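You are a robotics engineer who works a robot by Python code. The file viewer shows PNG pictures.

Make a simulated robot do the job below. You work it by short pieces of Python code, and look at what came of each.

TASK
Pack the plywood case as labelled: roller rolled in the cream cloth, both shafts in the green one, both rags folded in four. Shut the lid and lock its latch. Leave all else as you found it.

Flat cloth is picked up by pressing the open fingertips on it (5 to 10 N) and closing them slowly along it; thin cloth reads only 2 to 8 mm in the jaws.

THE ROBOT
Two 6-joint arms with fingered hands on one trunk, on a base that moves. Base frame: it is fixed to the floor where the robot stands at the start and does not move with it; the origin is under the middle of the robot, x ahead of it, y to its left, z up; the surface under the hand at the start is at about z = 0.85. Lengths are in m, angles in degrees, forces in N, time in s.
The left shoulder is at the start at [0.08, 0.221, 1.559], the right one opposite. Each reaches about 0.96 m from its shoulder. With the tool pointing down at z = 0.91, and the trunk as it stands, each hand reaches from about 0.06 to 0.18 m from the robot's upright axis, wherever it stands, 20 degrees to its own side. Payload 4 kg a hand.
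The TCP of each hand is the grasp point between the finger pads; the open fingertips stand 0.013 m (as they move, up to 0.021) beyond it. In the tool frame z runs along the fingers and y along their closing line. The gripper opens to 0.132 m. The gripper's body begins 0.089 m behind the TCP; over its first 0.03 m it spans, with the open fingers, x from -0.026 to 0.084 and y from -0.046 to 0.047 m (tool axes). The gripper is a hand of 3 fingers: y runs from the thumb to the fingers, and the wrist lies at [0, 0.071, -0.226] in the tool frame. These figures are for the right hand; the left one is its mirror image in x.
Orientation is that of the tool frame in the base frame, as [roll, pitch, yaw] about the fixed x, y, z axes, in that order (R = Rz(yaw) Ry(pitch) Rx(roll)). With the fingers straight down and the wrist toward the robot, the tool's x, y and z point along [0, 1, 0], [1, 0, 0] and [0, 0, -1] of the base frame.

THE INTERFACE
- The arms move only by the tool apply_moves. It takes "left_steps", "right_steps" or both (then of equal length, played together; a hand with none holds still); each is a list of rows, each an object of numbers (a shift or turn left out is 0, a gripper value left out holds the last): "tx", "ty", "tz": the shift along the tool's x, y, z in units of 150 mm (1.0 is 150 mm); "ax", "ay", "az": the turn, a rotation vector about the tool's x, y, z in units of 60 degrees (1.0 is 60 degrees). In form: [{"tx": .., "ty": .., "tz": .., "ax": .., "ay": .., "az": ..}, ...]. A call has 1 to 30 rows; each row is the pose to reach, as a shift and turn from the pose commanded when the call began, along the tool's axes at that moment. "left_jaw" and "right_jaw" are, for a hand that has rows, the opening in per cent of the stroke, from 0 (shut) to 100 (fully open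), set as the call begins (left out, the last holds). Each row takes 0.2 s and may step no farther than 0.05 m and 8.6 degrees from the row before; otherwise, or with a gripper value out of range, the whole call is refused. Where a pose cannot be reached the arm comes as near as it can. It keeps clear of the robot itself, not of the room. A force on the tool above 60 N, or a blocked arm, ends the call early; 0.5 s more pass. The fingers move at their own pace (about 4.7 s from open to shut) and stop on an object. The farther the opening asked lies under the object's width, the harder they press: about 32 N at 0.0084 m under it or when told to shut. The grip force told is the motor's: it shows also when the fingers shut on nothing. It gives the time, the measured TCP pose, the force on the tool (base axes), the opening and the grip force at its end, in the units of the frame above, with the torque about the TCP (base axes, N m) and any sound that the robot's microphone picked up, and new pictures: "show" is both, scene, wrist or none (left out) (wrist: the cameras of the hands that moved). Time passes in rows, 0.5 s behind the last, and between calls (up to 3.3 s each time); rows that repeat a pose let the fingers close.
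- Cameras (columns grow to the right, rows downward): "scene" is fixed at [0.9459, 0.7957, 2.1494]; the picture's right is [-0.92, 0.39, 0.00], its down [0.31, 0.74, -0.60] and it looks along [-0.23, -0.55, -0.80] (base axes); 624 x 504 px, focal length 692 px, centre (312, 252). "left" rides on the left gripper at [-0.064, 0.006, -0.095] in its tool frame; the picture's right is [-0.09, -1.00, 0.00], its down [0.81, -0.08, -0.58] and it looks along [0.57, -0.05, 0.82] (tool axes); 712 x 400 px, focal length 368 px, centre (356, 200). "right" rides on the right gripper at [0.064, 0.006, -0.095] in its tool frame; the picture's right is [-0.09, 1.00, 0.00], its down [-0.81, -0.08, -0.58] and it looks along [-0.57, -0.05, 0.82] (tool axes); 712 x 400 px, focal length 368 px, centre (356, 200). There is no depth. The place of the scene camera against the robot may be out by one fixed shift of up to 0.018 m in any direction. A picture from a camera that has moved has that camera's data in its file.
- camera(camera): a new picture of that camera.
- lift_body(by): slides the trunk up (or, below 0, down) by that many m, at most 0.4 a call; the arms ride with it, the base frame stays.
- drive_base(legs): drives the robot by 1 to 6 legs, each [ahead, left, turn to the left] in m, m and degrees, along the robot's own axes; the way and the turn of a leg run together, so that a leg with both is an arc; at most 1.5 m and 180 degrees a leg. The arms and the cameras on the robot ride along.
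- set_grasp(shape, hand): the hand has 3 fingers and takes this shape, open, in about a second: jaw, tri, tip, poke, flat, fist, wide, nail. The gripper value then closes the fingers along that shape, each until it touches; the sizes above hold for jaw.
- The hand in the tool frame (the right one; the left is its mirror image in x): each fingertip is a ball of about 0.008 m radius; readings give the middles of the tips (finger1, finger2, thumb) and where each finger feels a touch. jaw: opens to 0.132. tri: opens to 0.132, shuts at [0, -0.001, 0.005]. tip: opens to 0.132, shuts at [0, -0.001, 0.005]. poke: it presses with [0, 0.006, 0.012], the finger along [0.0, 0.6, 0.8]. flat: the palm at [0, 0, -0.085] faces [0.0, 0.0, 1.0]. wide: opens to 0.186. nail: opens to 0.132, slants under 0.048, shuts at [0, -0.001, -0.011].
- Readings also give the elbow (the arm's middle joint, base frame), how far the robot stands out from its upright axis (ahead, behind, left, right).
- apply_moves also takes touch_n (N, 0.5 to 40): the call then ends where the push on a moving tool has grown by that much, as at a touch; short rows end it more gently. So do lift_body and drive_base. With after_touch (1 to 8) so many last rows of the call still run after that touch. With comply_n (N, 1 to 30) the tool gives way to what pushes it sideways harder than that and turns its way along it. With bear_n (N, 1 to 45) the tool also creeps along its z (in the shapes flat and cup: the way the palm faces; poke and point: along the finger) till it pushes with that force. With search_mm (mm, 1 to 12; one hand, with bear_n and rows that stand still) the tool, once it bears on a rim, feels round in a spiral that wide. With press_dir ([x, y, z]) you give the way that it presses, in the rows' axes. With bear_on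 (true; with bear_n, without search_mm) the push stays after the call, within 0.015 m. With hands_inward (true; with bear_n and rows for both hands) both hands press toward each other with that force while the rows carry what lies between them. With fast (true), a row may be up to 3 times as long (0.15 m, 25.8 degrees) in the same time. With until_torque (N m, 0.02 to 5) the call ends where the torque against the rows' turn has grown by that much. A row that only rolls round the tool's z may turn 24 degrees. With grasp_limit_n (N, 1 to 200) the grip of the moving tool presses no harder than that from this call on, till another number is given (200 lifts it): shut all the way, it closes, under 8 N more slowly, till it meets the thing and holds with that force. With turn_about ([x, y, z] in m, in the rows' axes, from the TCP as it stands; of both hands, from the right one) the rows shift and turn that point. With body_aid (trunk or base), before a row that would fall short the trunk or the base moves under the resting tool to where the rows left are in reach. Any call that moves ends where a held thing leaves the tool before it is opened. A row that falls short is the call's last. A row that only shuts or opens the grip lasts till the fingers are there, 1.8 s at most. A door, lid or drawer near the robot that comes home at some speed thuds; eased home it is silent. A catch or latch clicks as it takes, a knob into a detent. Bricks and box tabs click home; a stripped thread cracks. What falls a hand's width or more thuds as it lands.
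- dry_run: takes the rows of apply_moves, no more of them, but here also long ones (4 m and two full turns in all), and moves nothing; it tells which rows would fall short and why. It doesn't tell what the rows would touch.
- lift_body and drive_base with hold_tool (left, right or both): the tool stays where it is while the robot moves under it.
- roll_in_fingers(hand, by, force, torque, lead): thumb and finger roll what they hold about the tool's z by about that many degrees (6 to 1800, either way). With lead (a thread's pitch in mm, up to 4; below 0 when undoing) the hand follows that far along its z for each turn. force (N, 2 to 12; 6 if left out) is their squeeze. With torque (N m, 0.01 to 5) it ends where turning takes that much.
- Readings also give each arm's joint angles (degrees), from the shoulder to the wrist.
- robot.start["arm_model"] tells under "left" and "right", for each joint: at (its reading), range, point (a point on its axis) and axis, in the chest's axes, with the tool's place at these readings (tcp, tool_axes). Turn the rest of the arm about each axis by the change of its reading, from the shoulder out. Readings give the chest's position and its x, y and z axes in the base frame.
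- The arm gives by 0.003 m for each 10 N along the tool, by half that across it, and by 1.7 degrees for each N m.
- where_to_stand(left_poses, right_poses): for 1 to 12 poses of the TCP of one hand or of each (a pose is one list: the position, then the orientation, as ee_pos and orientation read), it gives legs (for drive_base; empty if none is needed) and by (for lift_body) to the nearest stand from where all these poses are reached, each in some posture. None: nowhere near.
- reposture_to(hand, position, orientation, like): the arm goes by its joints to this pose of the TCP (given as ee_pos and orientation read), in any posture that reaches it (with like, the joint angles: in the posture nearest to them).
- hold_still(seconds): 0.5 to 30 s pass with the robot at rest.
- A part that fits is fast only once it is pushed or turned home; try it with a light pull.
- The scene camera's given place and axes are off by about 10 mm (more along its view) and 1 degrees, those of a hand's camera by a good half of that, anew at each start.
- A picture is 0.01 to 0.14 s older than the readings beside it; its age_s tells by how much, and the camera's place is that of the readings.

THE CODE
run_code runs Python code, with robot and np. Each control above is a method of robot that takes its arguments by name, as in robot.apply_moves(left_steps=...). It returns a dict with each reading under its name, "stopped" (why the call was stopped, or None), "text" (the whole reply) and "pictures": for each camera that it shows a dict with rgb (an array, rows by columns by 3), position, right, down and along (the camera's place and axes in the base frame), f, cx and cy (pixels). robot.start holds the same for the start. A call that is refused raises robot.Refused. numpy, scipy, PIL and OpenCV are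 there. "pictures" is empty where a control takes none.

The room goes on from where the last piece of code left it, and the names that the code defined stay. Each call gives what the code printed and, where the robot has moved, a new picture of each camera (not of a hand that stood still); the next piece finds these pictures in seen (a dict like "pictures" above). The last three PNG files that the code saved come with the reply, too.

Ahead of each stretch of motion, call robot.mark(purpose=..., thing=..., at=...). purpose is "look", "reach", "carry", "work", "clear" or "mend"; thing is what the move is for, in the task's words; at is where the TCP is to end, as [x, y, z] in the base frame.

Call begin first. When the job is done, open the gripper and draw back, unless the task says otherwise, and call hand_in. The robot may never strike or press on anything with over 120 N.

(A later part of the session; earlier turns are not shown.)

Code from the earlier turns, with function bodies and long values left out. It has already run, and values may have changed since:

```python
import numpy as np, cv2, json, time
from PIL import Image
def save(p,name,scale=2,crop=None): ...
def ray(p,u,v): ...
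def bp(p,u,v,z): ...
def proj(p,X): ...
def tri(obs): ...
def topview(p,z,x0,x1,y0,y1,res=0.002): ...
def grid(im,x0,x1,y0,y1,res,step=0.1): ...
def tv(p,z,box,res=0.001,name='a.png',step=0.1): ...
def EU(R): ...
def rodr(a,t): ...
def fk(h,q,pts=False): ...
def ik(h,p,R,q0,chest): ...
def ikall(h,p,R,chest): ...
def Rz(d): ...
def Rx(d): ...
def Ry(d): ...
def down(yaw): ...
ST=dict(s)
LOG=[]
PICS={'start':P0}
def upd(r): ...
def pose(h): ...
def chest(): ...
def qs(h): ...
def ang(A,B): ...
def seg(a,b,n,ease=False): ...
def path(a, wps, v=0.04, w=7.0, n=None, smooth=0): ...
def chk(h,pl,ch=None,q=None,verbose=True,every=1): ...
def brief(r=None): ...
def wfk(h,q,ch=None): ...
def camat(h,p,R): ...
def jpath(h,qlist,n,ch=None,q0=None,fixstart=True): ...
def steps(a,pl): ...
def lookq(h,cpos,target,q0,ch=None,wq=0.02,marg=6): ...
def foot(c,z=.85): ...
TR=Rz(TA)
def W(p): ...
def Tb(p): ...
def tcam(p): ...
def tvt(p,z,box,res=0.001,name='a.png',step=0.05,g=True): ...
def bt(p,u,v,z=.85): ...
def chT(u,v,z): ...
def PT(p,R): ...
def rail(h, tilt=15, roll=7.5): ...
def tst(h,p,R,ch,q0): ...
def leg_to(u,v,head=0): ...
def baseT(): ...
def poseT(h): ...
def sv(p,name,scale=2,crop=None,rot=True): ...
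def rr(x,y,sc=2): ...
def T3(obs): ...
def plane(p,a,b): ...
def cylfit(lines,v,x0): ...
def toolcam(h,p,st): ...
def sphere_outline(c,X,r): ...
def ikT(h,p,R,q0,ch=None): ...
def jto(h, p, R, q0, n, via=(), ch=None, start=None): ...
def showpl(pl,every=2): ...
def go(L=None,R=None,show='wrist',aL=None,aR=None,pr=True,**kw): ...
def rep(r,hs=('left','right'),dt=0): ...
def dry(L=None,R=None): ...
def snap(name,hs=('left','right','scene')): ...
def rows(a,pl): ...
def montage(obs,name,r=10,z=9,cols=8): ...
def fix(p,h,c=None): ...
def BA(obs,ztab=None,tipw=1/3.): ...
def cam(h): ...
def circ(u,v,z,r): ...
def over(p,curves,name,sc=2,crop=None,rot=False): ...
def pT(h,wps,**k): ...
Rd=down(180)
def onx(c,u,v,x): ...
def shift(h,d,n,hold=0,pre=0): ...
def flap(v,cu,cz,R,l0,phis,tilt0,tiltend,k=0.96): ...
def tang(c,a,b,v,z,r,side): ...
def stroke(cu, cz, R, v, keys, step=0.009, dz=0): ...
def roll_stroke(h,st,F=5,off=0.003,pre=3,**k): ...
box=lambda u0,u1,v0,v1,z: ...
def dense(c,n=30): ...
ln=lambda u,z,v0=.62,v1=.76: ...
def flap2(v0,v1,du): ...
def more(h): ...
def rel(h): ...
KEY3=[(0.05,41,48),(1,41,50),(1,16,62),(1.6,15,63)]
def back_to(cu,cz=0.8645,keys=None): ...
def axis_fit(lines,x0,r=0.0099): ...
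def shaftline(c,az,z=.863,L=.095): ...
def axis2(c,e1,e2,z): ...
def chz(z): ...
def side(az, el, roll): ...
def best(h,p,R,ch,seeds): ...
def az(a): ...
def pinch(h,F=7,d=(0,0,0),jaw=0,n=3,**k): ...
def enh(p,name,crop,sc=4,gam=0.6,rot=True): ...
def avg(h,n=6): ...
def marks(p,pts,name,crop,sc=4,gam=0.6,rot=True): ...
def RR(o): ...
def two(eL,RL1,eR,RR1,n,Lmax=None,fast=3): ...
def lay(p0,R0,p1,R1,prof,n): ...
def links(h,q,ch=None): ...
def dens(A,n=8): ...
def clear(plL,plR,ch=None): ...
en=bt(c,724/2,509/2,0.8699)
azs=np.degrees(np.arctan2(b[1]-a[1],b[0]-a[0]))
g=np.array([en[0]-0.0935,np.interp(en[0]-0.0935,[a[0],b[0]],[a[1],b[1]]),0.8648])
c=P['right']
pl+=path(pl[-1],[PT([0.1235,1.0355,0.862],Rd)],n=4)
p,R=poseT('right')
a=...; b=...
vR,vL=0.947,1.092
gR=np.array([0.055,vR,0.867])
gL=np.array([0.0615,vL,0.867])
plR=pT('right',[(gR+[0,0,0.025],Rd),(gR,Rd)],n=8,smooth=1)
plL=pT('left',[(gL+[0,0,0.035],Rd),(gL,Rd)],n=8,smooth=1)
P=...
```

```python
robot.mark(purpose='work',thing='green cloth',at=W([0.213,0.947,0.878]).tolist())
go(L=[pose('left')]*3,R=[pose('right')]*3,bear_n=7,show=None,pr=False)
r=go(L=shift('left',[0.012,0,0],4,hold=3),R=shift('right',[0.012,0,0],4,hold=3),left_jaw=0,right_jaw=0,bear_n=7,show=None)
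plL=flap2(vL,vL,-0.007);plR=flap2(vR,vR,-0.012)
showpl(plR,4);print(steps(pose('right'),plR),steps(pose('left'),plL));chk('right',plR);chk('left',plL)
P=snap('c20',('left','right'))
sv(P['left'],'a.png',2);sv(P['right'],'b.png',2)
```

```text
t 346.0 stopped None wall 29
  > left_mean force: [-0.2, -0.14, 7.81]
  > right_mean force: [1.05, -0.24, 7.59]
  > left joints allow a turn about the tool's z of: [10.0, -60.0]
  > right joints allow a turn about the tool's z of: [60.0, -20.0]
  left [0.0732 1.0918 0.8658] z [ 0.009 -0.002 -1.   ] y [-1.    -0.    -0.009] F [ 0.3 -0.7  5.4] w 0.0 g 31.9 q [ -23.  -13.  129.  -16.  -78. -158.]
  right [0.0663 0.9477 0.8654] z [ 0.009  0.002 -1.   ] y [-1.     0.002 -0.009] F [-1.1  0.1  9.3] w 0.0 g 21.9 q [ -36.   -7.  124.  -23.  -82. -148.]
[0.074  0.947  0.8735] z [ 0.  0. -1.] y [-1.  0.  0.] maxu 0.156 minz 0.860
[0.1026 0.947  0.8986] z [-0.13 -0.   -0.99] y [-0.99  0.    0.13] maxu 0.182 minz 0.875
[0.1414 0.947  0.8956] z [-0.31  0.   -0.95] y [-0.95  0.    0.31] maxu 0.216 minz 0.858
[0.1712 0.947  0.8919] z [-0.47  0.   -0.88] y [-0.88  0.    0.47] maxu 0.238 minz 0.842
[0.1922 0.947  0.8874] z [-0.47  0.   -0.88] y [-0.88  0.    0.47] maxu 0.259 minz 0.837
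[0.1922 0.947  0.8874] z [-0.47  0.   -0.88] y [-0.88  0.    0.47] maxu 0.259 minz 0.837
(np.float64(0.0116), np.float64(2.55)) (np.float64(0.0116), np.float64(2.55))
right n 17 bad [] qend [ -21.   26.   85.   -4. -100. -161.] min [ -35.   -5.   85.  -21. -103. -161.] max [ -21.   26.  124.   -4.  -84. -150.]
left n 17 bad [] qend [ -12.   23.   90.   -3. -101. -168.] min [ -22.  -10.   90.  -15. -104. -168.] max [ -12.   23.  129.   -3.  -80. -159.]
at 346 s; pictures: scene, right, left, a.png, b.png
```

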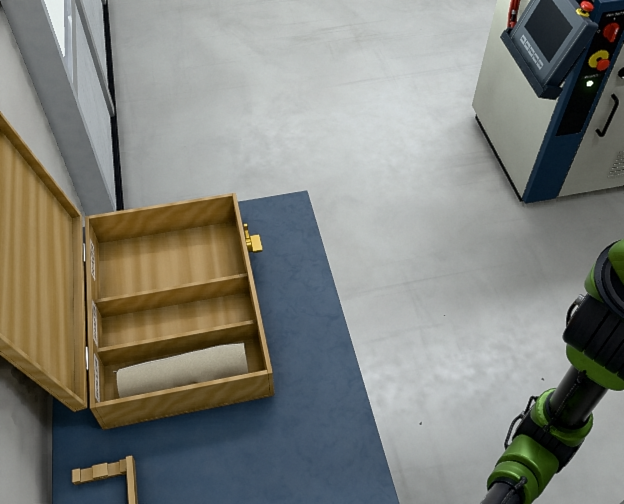

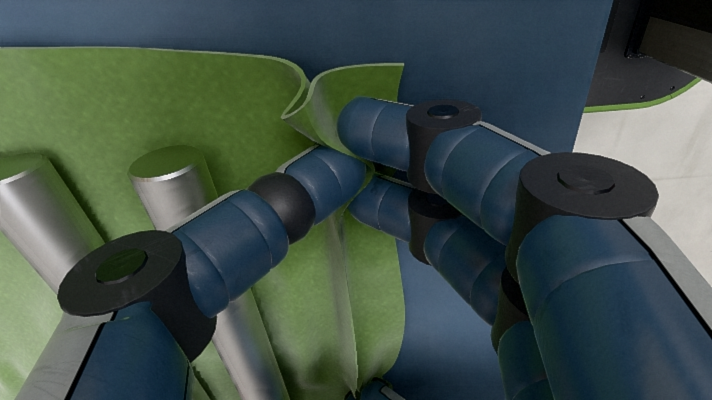

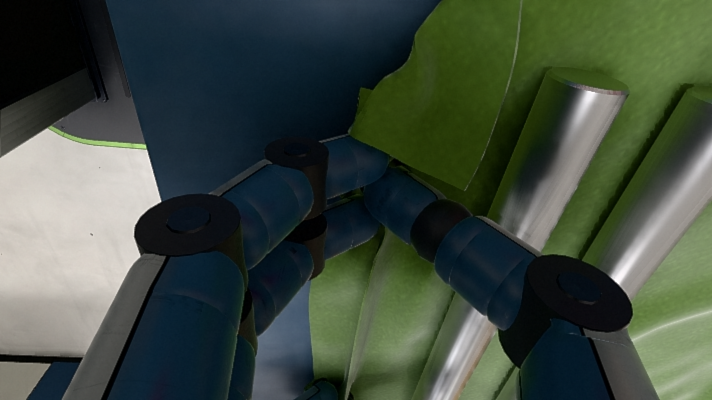

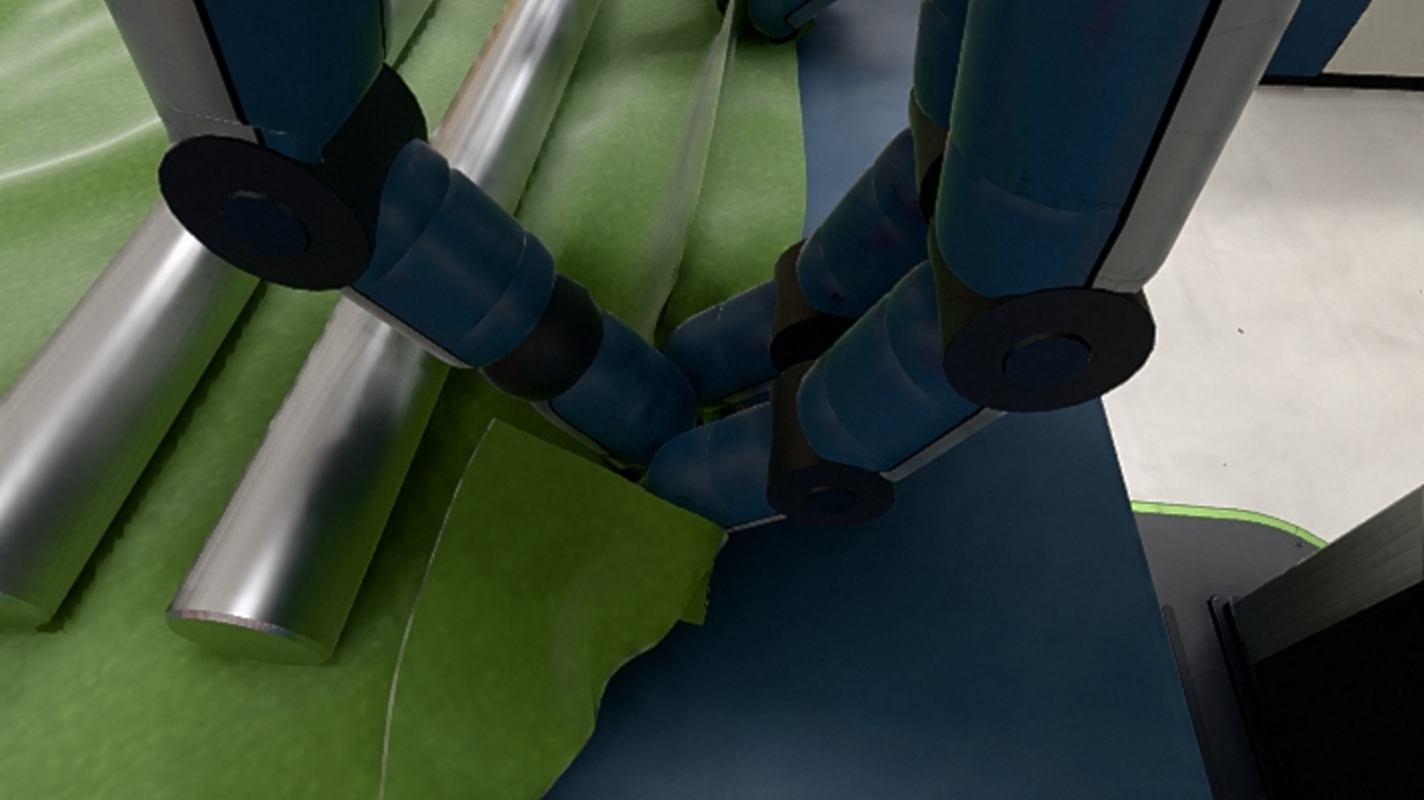

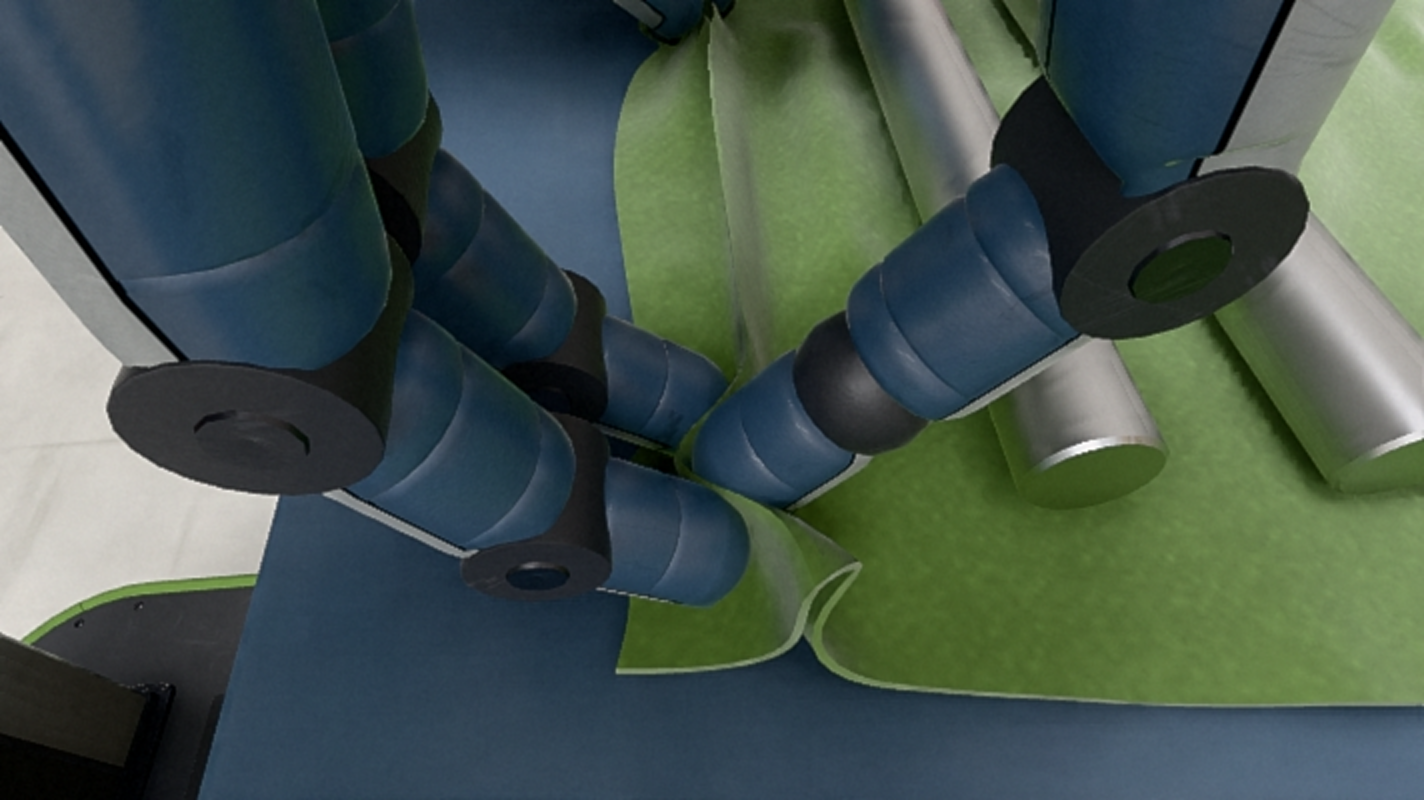

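```python
if dry(L=plL,R=plR):
    r=go(L=plL,R=plR,show=None)
    P=snap('c21',('left','right'))
    sv(P['left'],'a.png',2);sv(P['right'],'b.png',2)
```

```text
t 350.3 stopped None wall 78
  > left joints allow a turn about the tool's z of: [0.0, -50.0]
  > right joints allow a turn about the tool's z of: [50.0, -10.0]
  left [0.1981 1.092  0.8834] z [-0.476 -0.    -0.88 ] y [-0.88  -0.004  0.476] F [-0.2 -2.9  0.9] w 0.0 g 32.0 q [ -12.   22.   91.   -3. -102. -168.]
  right [0.1932 0.947  0.8825] z [-0.476 -0.002 -0.88 ] y [-0.88   0.003  0.476] F [1.2 1.5 1.6] w 0.0 g 32.1 q [ -21.   25.   86.   -4. -101. -161.]
at 350 s; pictures: scene, right, left, a.png, b.png
```

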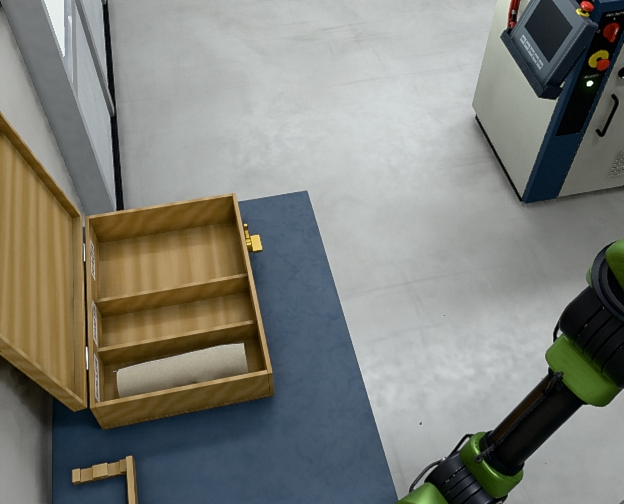

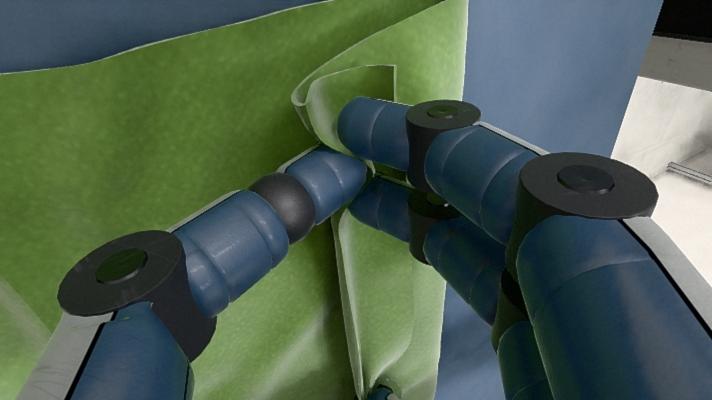

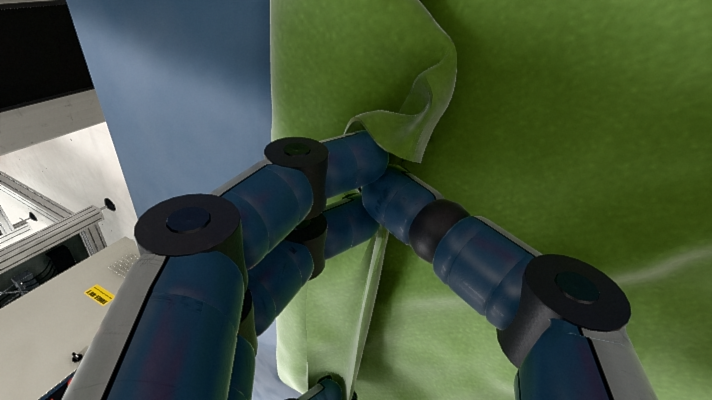

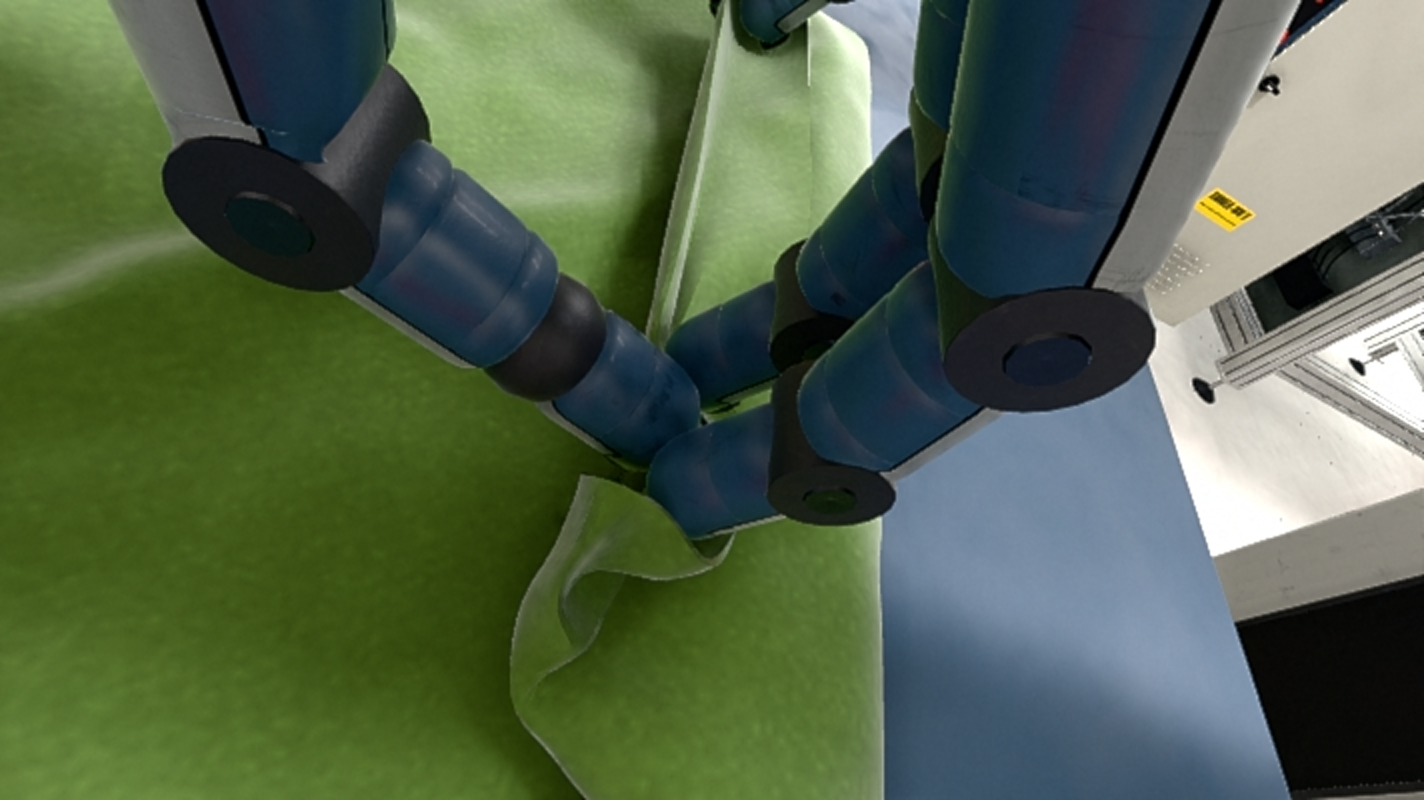

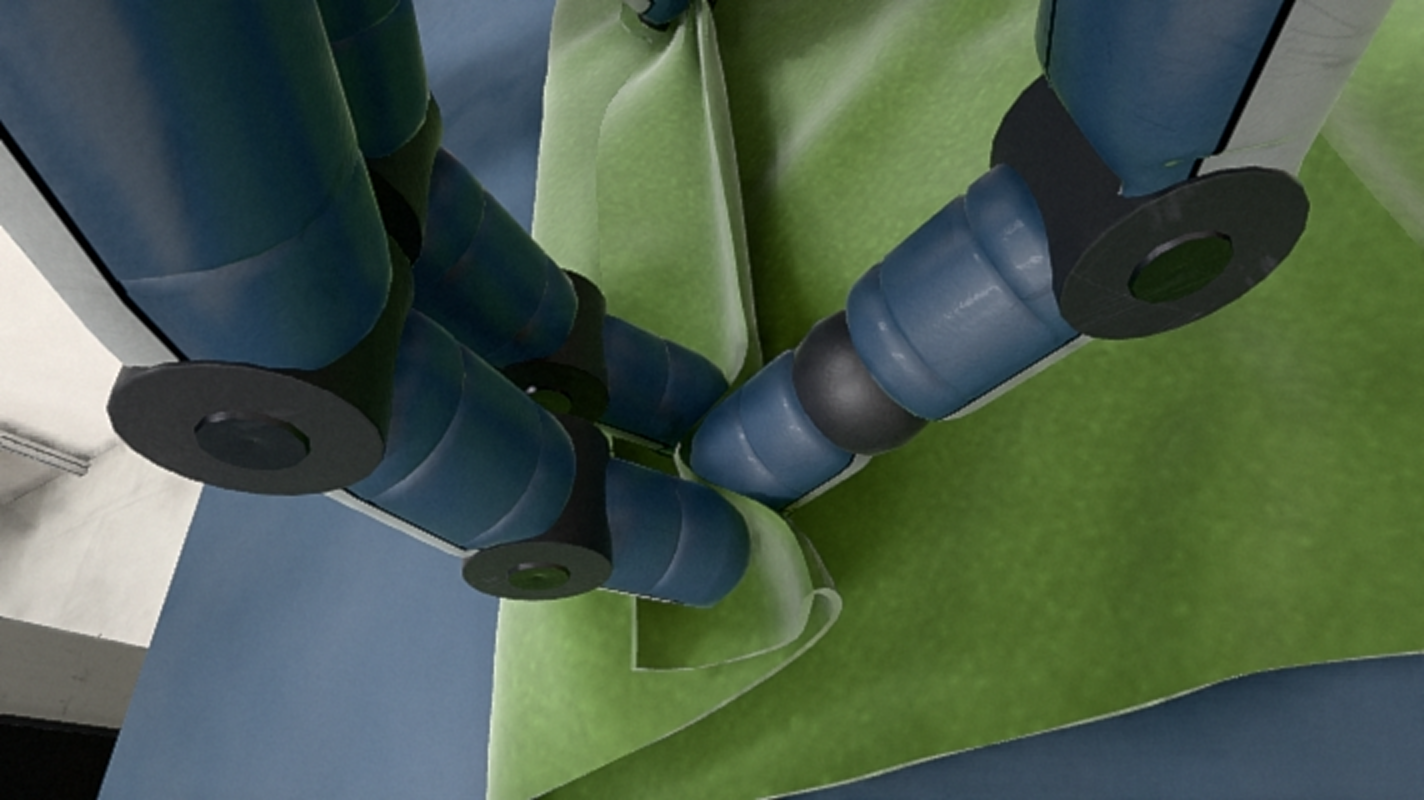

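```python
def tanu(c,x,y,Rr=0.012,zc=0.8625,sgn=1):
    # u of an axis along v whose silhouette passes through this rotated 2x pixel; sgn=+1: the axis lies at larger u
    o=Tb(c['position']);d=bt(c,*rr(x,y),0.85)-o;n=np.array([-d[2],0,d[0]]);n/=np.linalg.norm(n)
    u=o[0]+(sgn*Rr-n[2]*(zc-o[2]))/n[0];return round(u,4),round(float(bt(c,*rr(x,y),zc)[1]),3)
print([tanu(P['left'],*a) for a in [(882,780),(881,540),(871,130)]],[tanu(P['right'],*a) for a in [(488,790),(498,610),(533,230),(552,20)]])
```

```text
[(np.float64(0.1609), 1.135), (np.float64(0.1591), 1.092), (np.float64(0.1562), 0.953)] [(np.float64(0.1545), 0.914), (np.float64(0.1541), 0.943), (np.float64(0.1572), 1.042), (np.float64(0.1603), 1.142)]
at 350 s; pictures: none, as the robot has not moved
```

```python
for i,l in enumerate(LOG):
    if 'left_ee_pos' in l and 140<l['t']<200:
        s='%d t%.1f '%(i,l['t'])
        for h in('left','right'):
            R=TR.T@RR(l[h+'_orientation']);s+=' %s %s tilt %.0f w %.3f F %s |'%(h[0],Tb(l[h+'_ee_pos']),np.degrees(np.arcsin(R[0,2])),l[h+'_gripper_width'],np.round(np.array(l[h+'_ft_force'])@TR,0))
        print(s)
print([k for k in PICS])
```

```text
47 t140.9  l [0.0731 1.0616 0.8671] tilt 0 w 0.026 F [-0. -0.  0.] | r [0.0689 0.908  0.8667] tilt -0 w 0.028 F [-0. -0.  0.] |
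48 t142.1  l [0.073  1.0615 0.8652] tilt 0 w 0.026 F [-1.  0.  8.] | r [0.0689 0.9082 0.8646] tilt -0 w 0.028 F [-1.  1.  9.] |
49 t144.1  l [0.0862 1.0605 0.8656] tilt 0 w 0.000 F [-0. -3.  5.] | r [0.0829 0.9088 0.8649] tilt 0 w 0.000 F [0. 2. 7.] |
50 t148.2  l [0.2036 1.0604 0.8837] tilt -28 w 0.000 F [-0. -1.  1.] | r [0.2019 0.9098 0.8841] tilt -28 w 0.000 F [ 1. -0.  2.] |
51 t149.8  l [0.2253 1.0599 0.8743] tilt -28 w 0.000 F [-1. -1.  1.] | r [0.2231 0.9093 0.8745] tilt -28 w 0.000 F [ 1. -1.  2.] |
52 t153.1  l [0.255  1.0601 0.9348] tilt -12 w 0.031 F [-1. -1. -0.] | r [0.2529 0.9095 0.9353] tilt -12 w 0.040 F [ 1. -0.  1.] |
53 t156.0  l [0.2068 0.9862 0.8998] tilt 38 w 0.013 F [-0.  1. -0.] | r [0.269  0.7995 0.9346] tilt -0 w 0.065 F [ 0.  0. -0.] |
54 t158.8  l [0.2538 0.9849 0.8964] tilt 49 w 0.013 F [-1.  1.  8.] | r [0.2688 0.7993 0.9349] tilt -0 w 0.065 F [ 0. -0. -1.] |
55 t165.1  l [0.325  0.9871 0.8955] tilt 58 w 0.013 F [-1.  2. -1.] | r [0.2689 0.7994 0.935 ] tilt -0 w 0.065 F [ 0. -0. -1.] |
56 t167.4  l [0.2447 0.9864 0.9049] tilt 45 w 0.013 F [-0.  1. -1.] | r [0.2691 0.7995 0.9348] tilt -0 w 0.065 F [ 0. -1. -0.] |
57 t172.4  l [0.3268 0.9843 0.9027] tilt 63 w 0.014 F [-1.  1.  4.] | r [0.2688 0.7994 0.935 ] tilt -0 w 0.065 F [-0. -0.  0.] |
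58 t174.4  l [0.2896 0.9868 0.9027] tilt 48 w 0.013 F [-1.  2. -1.] | r [0.269  0.7995 0.9349] tilt -0 w 0.065 F [-0. -0. -0.] |
59 t179.3  l [0.38   0.9853 0.9034] tilt 63 w 0.014 F [-1.  2.  8.] | r [0.2685 0.7993 0.9352] tilt -0 w 0.065 F [ 0. -0. -0.] |
60 t181.3  l [0.3365 0.9861 0.9018] tilt 48 w 0.014 F [-1.  2. -1.] | r [0.269  0.7994 0.9349] tilt -0 w 0.065 F [ 0. -0. -0.] |
61 t185.7  l [0.4168 0.9853 0.902 ] tilt 63 w 0.014 F [-3.  1.  6.] | r [0.2685 0.7992 0.9349] tilt -0 w 0.065 F [-0. -0. -1.] |
62 t189.4  l [0.2794 1.1814 0.986 ] tilt 6 w 0.059 F [-0.  0. -0.] | r [0.3582 0.986  0.9055] tilt 0 w 0.072 F [-0. -1. -0.] |
63 t191.0  l [0.2797 1.1815 0.9858] tilt 6 w 0.059 F [-1.  0. -0.] | r [0.3519 0.9849 0.8644] tilt -0 w 0.072 F [-0. -0.  0.] |
64 t193.4  l [0.2796 1.1815 0.9858] tilt 6 w 0.059 F [ 0.  0. -0.] | r [0.3516 0.9851 0.8645] tilt -0 w 0.043 F [-1.  0. -0.] |
65 t195.0  l [0.2802 1.1815 0.9855] tilt 6 w 0.059 F [-0.  0. -0.] | r [0.3519 0.9849 0.8857] tilt -0 w 0.040 F [ -0.  -0. -10.] |
66 t197.4  l [0.2799 1.181  0.9857] tilt 6 w 0.059 F [ 0.  0. -0.] | r [0.3532 0.8349 0.9678] tilt 0 w 0.029 F [-1. -1. -0.] |
67 t199.6  l [0.2797 1.1815 0.9858] tilt 6 w 0.059 F [ 1.  0. -1.] | r [0.3891 0.9394 0.905 ] tilt 0 w 0.026 F [-0. -1. -0.] |
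['start', 's1', 's2', 's2b', 's3', 's4', 's5', 's6', 's7', 's8', 's9', 's10', 's11', 's12', 's13', 's14', 's15', 's16', 's17', 's18', 's19', 's20', 's21', 's22', 's23', 's24', 's25', 's26', 's27', 's28', 's29', 's30', 's31', 's32', 's33', 's34', 'c0', 'c1', 'c2', 'c3', 'c4', 'c5', 'c6', 'c7', 'c8', 'c9', 'c10', 'c11', 'c12', 'c13', 'c14', 'c15', 'c16', 'c17', 'c18', 'c19', 'c20', 'c21']
at 350 s; pictures: none, as the robot has not moved
```

```python
r=go(L=shift('left',[0.021,0,-0.009],5),R=shift('right',[0.022,0,-0.0085],5),show=None)
def rel(h):
    p,R=poseT(h);pl=pT(h,[(p+[0.008,0,0],R)],n=4)
    return pl+path(pl[-1],[PT(p+[0.02,0,0.012],R),PT(p+[0.03,0,0.06],Ry(12)@Rd)],n=6,smooth=1)
plL,plR=rel('left'),rel('right')
robot.mark(purpose='clear',thing='green cloth',at=Tb(plR[-1][0]).tolist() and plR[-1][0].tolist())
if dry(L=plL,R=plR):
    r=go(L=plL,R=plR,left_jaw=24,right_jaw=30,show=None)
    P=snap('c22',('left','right'))
    sv(P['left'],'a.png',2);sv(P['right'],'b.png',2)
```

```text
t 355.1 stopped None wall 146
  > left joints allow a turn about the tool's z of: [0.0, -60.0]
  > right joints allow a turn about the tool's z of: [60.0, -10.0]
  left [0.2196 1.0921 0.8746] z [-0.476 -0.    -0.88 ] y [-0.88  -0.004  0.476] F [-0.6 -3.   0.7] w 0.0 g 32.2 q [ -12.   25.   85.   -3.  -99. -168.]
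  right [0.2151 0.9469 0.8747] z [-0.476 -0.002 -0.88 ] y [-0.88   0.003  0.476] F [1.2 1.  1.9] w 0.0 g 32.1 q [ -20.   28.   80.   -4.  -97. -161.]
t 357.9 stopped None wall 35
  > left joints allow a turn about the tool's z of: [0.0, -60.0]
  > right joints allow a turn about the tool's z of: [60.0, -10.0]
  left [0.249  1.0923 0.9348] z [-0.206  0.    -0.979] y [-0.979  0.002  0.206] F [-0.4 -0.8 -0.3] w 0.0307 g 0.0 q [ -13.   23.  100.   -6.  -95. -169.]
  right [0.2448 0.9468 0.9349] z [-0.204 -0.001 -0.979] y [-0.979 -0.003  0.204] F [0.3 0.2 0.8] w 0.04 g 0.1 q [ -22.   26.   95.  -10.  -94. -162.]
at 358 s; pictures: scene, right, left, a.png, b.png
```

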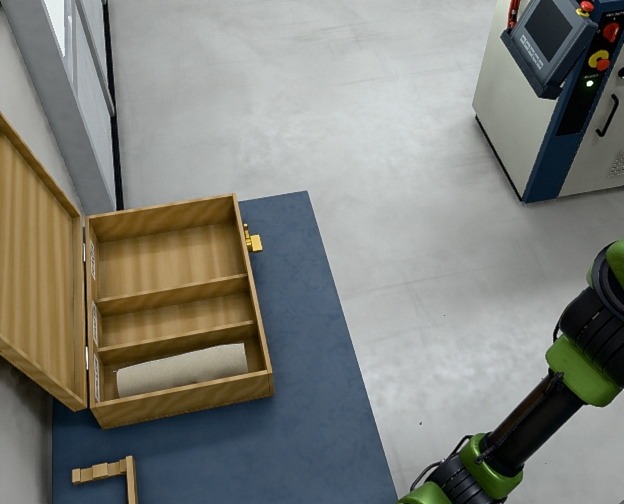

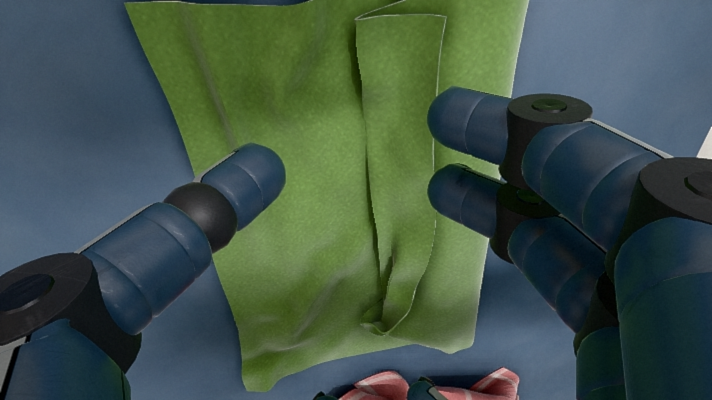

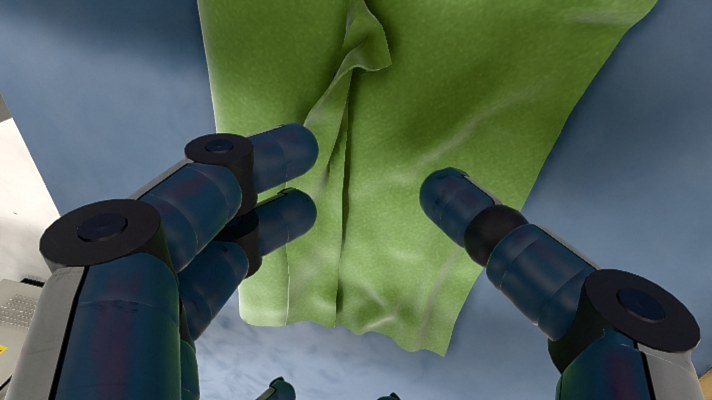

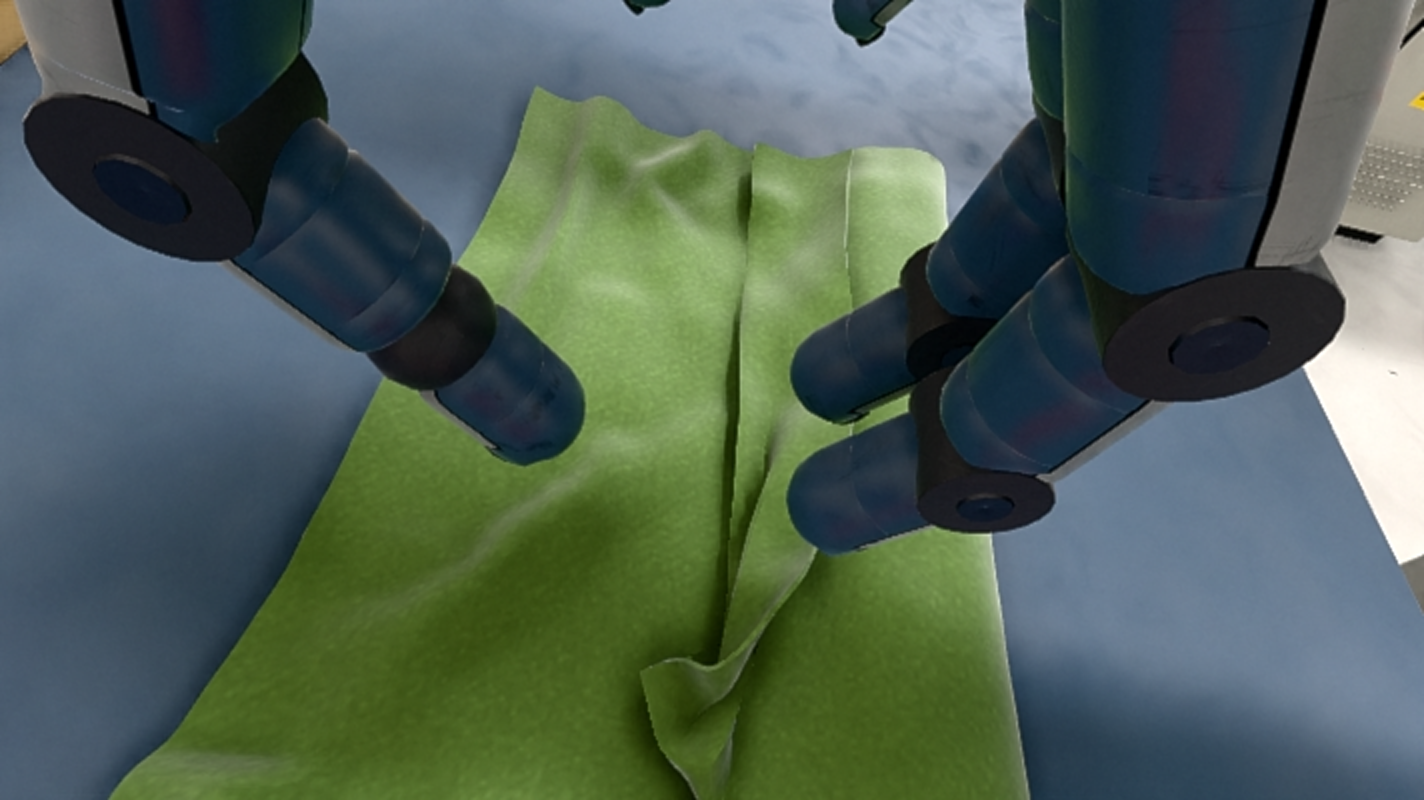

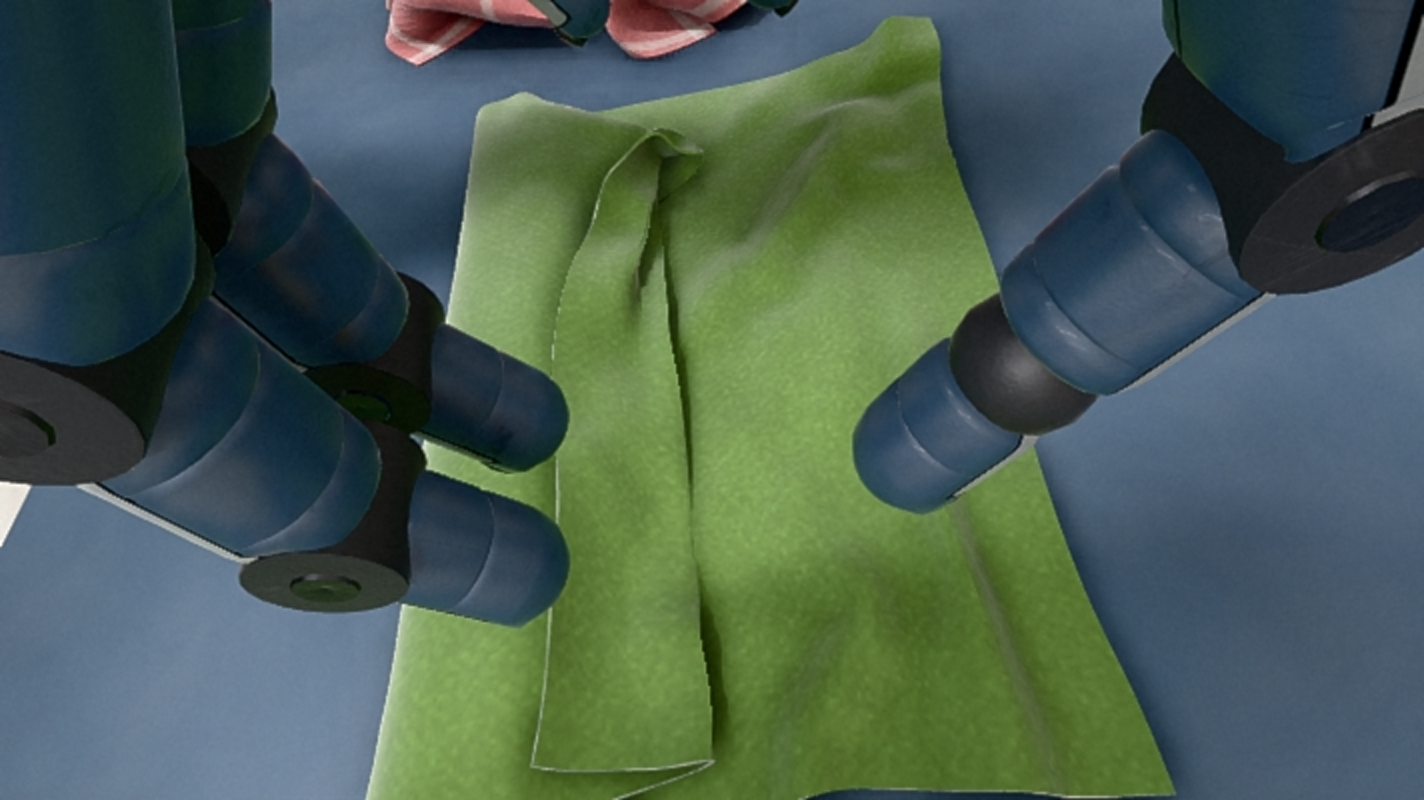

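```python
print([tanu(P['left'],*a) for a in [(1028,790),(995,560),(947,220)]],[tanu(P['right'],*a) for a in [(368,790),(400,610),(448,310),(472,140)]])
print('hem edge',T3([(P['left'],*rr(851,150)),(P['right'],*rr(533,767))]),'fold',T3([(P['left'],*rr(755,145)),(P['right'],*rr(712,762))]),'D',T3([(P['left'],*rr(537,88)),(P['right'],*rr(1175,797))]))
print('ear',T3([(P['left'],*rr(641,671)),(P['right'],*rr(703,152))]))
st,adv,al=stroke(0.19,0.8645,0.0115,1.035,KEY3,0.006);print(len(st),adv,np.round(al));showpl(st,3)
a=tvt(P['left'],0.865,(0.1,0.40,0.85,1.25),0.0005,None);b=tvt(P['right'],0.865,(0.1,0.40,0.85,1.25),0.0005,None);Image.fromarray(np.vstack([a,b])).save('c.png')
for k in ['s20','s21','s22','s23','s24','s25','s26','s27']: print(k,PICS[k]['st']['t'])
```

```text
[(np.float64(0.1696), 1.128), (np.float64(0.1697), 1.074), (np.float64(0.1694), 0.941)] [(np.float64(0.1674), 0.924), (np.float64(0.1685), 0.963), (np.float64(0.1694), 1.061), (np.float64(0.1689), 1.15)]
hem edge (array([0.1935, 0.9223, 0.8694]), [array([-1. ,  0.1]), array([-1.9,  0.2])]) fold (array([0.2278, 0.9201, 0.8605]), [array([-1. , -0.1]), array([-1.9,  0.3])]) D (array([0.3125, 0.9045, 0.852 ]), [array([-0.8, -0.5]), array([-1.9,  0.3])])
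ear (array([0.2433, 1.1137, 0.8596]), [array([-1. , -0.1]), array([-0.6,  0.1])])
19 0.04961563862099371 [ 1.  1.  0.  0. -0. -0. -1. -1.  1.  5.  9. 12. 12. 12. 12. 12. 12. 12. 12.]
[0.1976 1.035  0.8982] z [ 0.74 -0.   -0.67] y [-0.67  0.   -0.74] maxu 0.262 minz 0.829
[0.2146 1.035  0.8983] z [ 0.75 -0.   -0.66] y [-0.66  0.   -0.75] maxu 0.278 minz 0.828
[0.2317 1.035  0.8986] z [ 0.76  0.   -0.65] y [-0.65  0.   -0.76] maxu 0.295 minz 0.828
[0.2437 1.035  0.9016] z [ 0.83  0.   -0.57] y [-0.57  0.   -0.83] maxu 0.301 minz 0.827
[0.2552 1.035  0.9035] z [ 0.88 -0.   -0.47] y [-0.47  0.   -0.88] maxu 0.305 minz 0.825
[0.2724 1.035  0.902 ] z [ 0.89 -0.   -0.46] y [-0.46  0.   -0.89] maxu 0.322 minz 0.823
[0.2897 1.035  0.9007] z [ 0.89 -0.   -0.45] y [-0.45  0.   -0.89] maxu 0.339 minz 0.822
[0.2897 1.035  0.9007] z [ 0.89 -0.   -0.45] y [-0.45  0.   -0.89] maxu 0.339 minz 0.822
s20 148.2
s21 153.1
s22 156.0
s23 158.8
s24 165.1
s25 167.4
s26 172.4
s27 174.4
at 358 s; pictures: c.png
```

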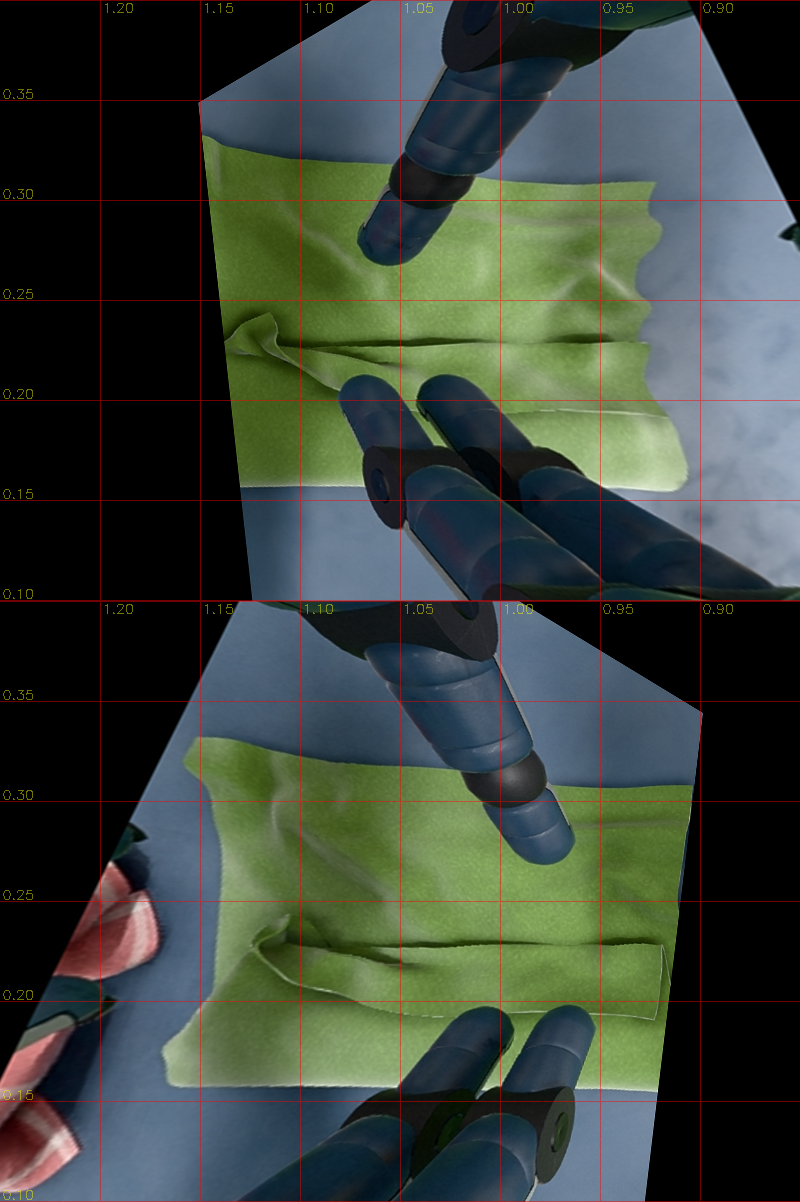

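```python
VC=1.036
st,adv,al=stroke(0.189,0.8645,0.0115,VC,KEY3,0.006)
p0=Tb(st[0][0]);R0=TR.T@st[0][1]
plL=pT('left',[(p0+[0.01,0.01,0.035],Ry(-35)@Rd),(p0+[0,0,0.007],R0)],n=11,smooth=1)
plR=pT('right',[(np.array([0.265,0.85,0.935]),Rd)],n=6);plR+=[plR[-1]]*5
chk('left',plL+st);chk('right',plR);print(clear(plL,plR),steps(pose('left'),plL))
robot.mark(purpose='reach',thing='shafts in the green cloth',at=W(p0).tolist())
if dry(L=plL,R=plR):
    r=go(L=plL,R=plR,left_jaw=10,right_jaw=50,show=None)
    P=snap('c23',('left','right'))
    sv(P['left'],'a.png',2);sv(P['right'],'b.png',2)
```

```text
left n 30 bad [] qend [ -28.   -4.   95. -114.  -31.  -69.] min [ -35.  -14.   95. -114.  -91. -168.] max [-14.  20. 121.  -8. -31. -69.]
right n 11 bad [] qend [ -11.   19.  104.   -7.  -84. -171.] min [ -20.   19.   96.   -9.  -92. -171.] max [ -11.   25.  104.   -7.  -84. -164.]
[0.16 0.17 0.18 0.19 0.2  0.21 0.21 0.21 0.2  0.2  0.2 ] (np.float64(0.0131), np.float64(5.45))
t 360.7 stopped None wall 6
  > left joints allow a turn about the tool's z of: [20.0, -310.0]
  > right joints allow a turn about the tool's z of: [80.0, 0.0]
  left [0.1965 1.0356 0.905 ] z [ 0.743 -0.001 -0.669] y [-0.669  0.004 -0.743] F [-0.3  1.5 -0.8] w 0.0121 g 0.0 q [ -35.  -14.  115.  -72.  -38. -111.]
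  right [0.2651 0.8495 0.9343] z [-0.003 -0.002 -1.   ] y [-1.     0.003  0.003] F [ 0.3 -0.  -0.1] w 0.0654 g 0.1 q [ -11.   18.  105.   -7.  -84. -171.]
at 361 s; pictures: scene, right, left, a.png, b.png
```

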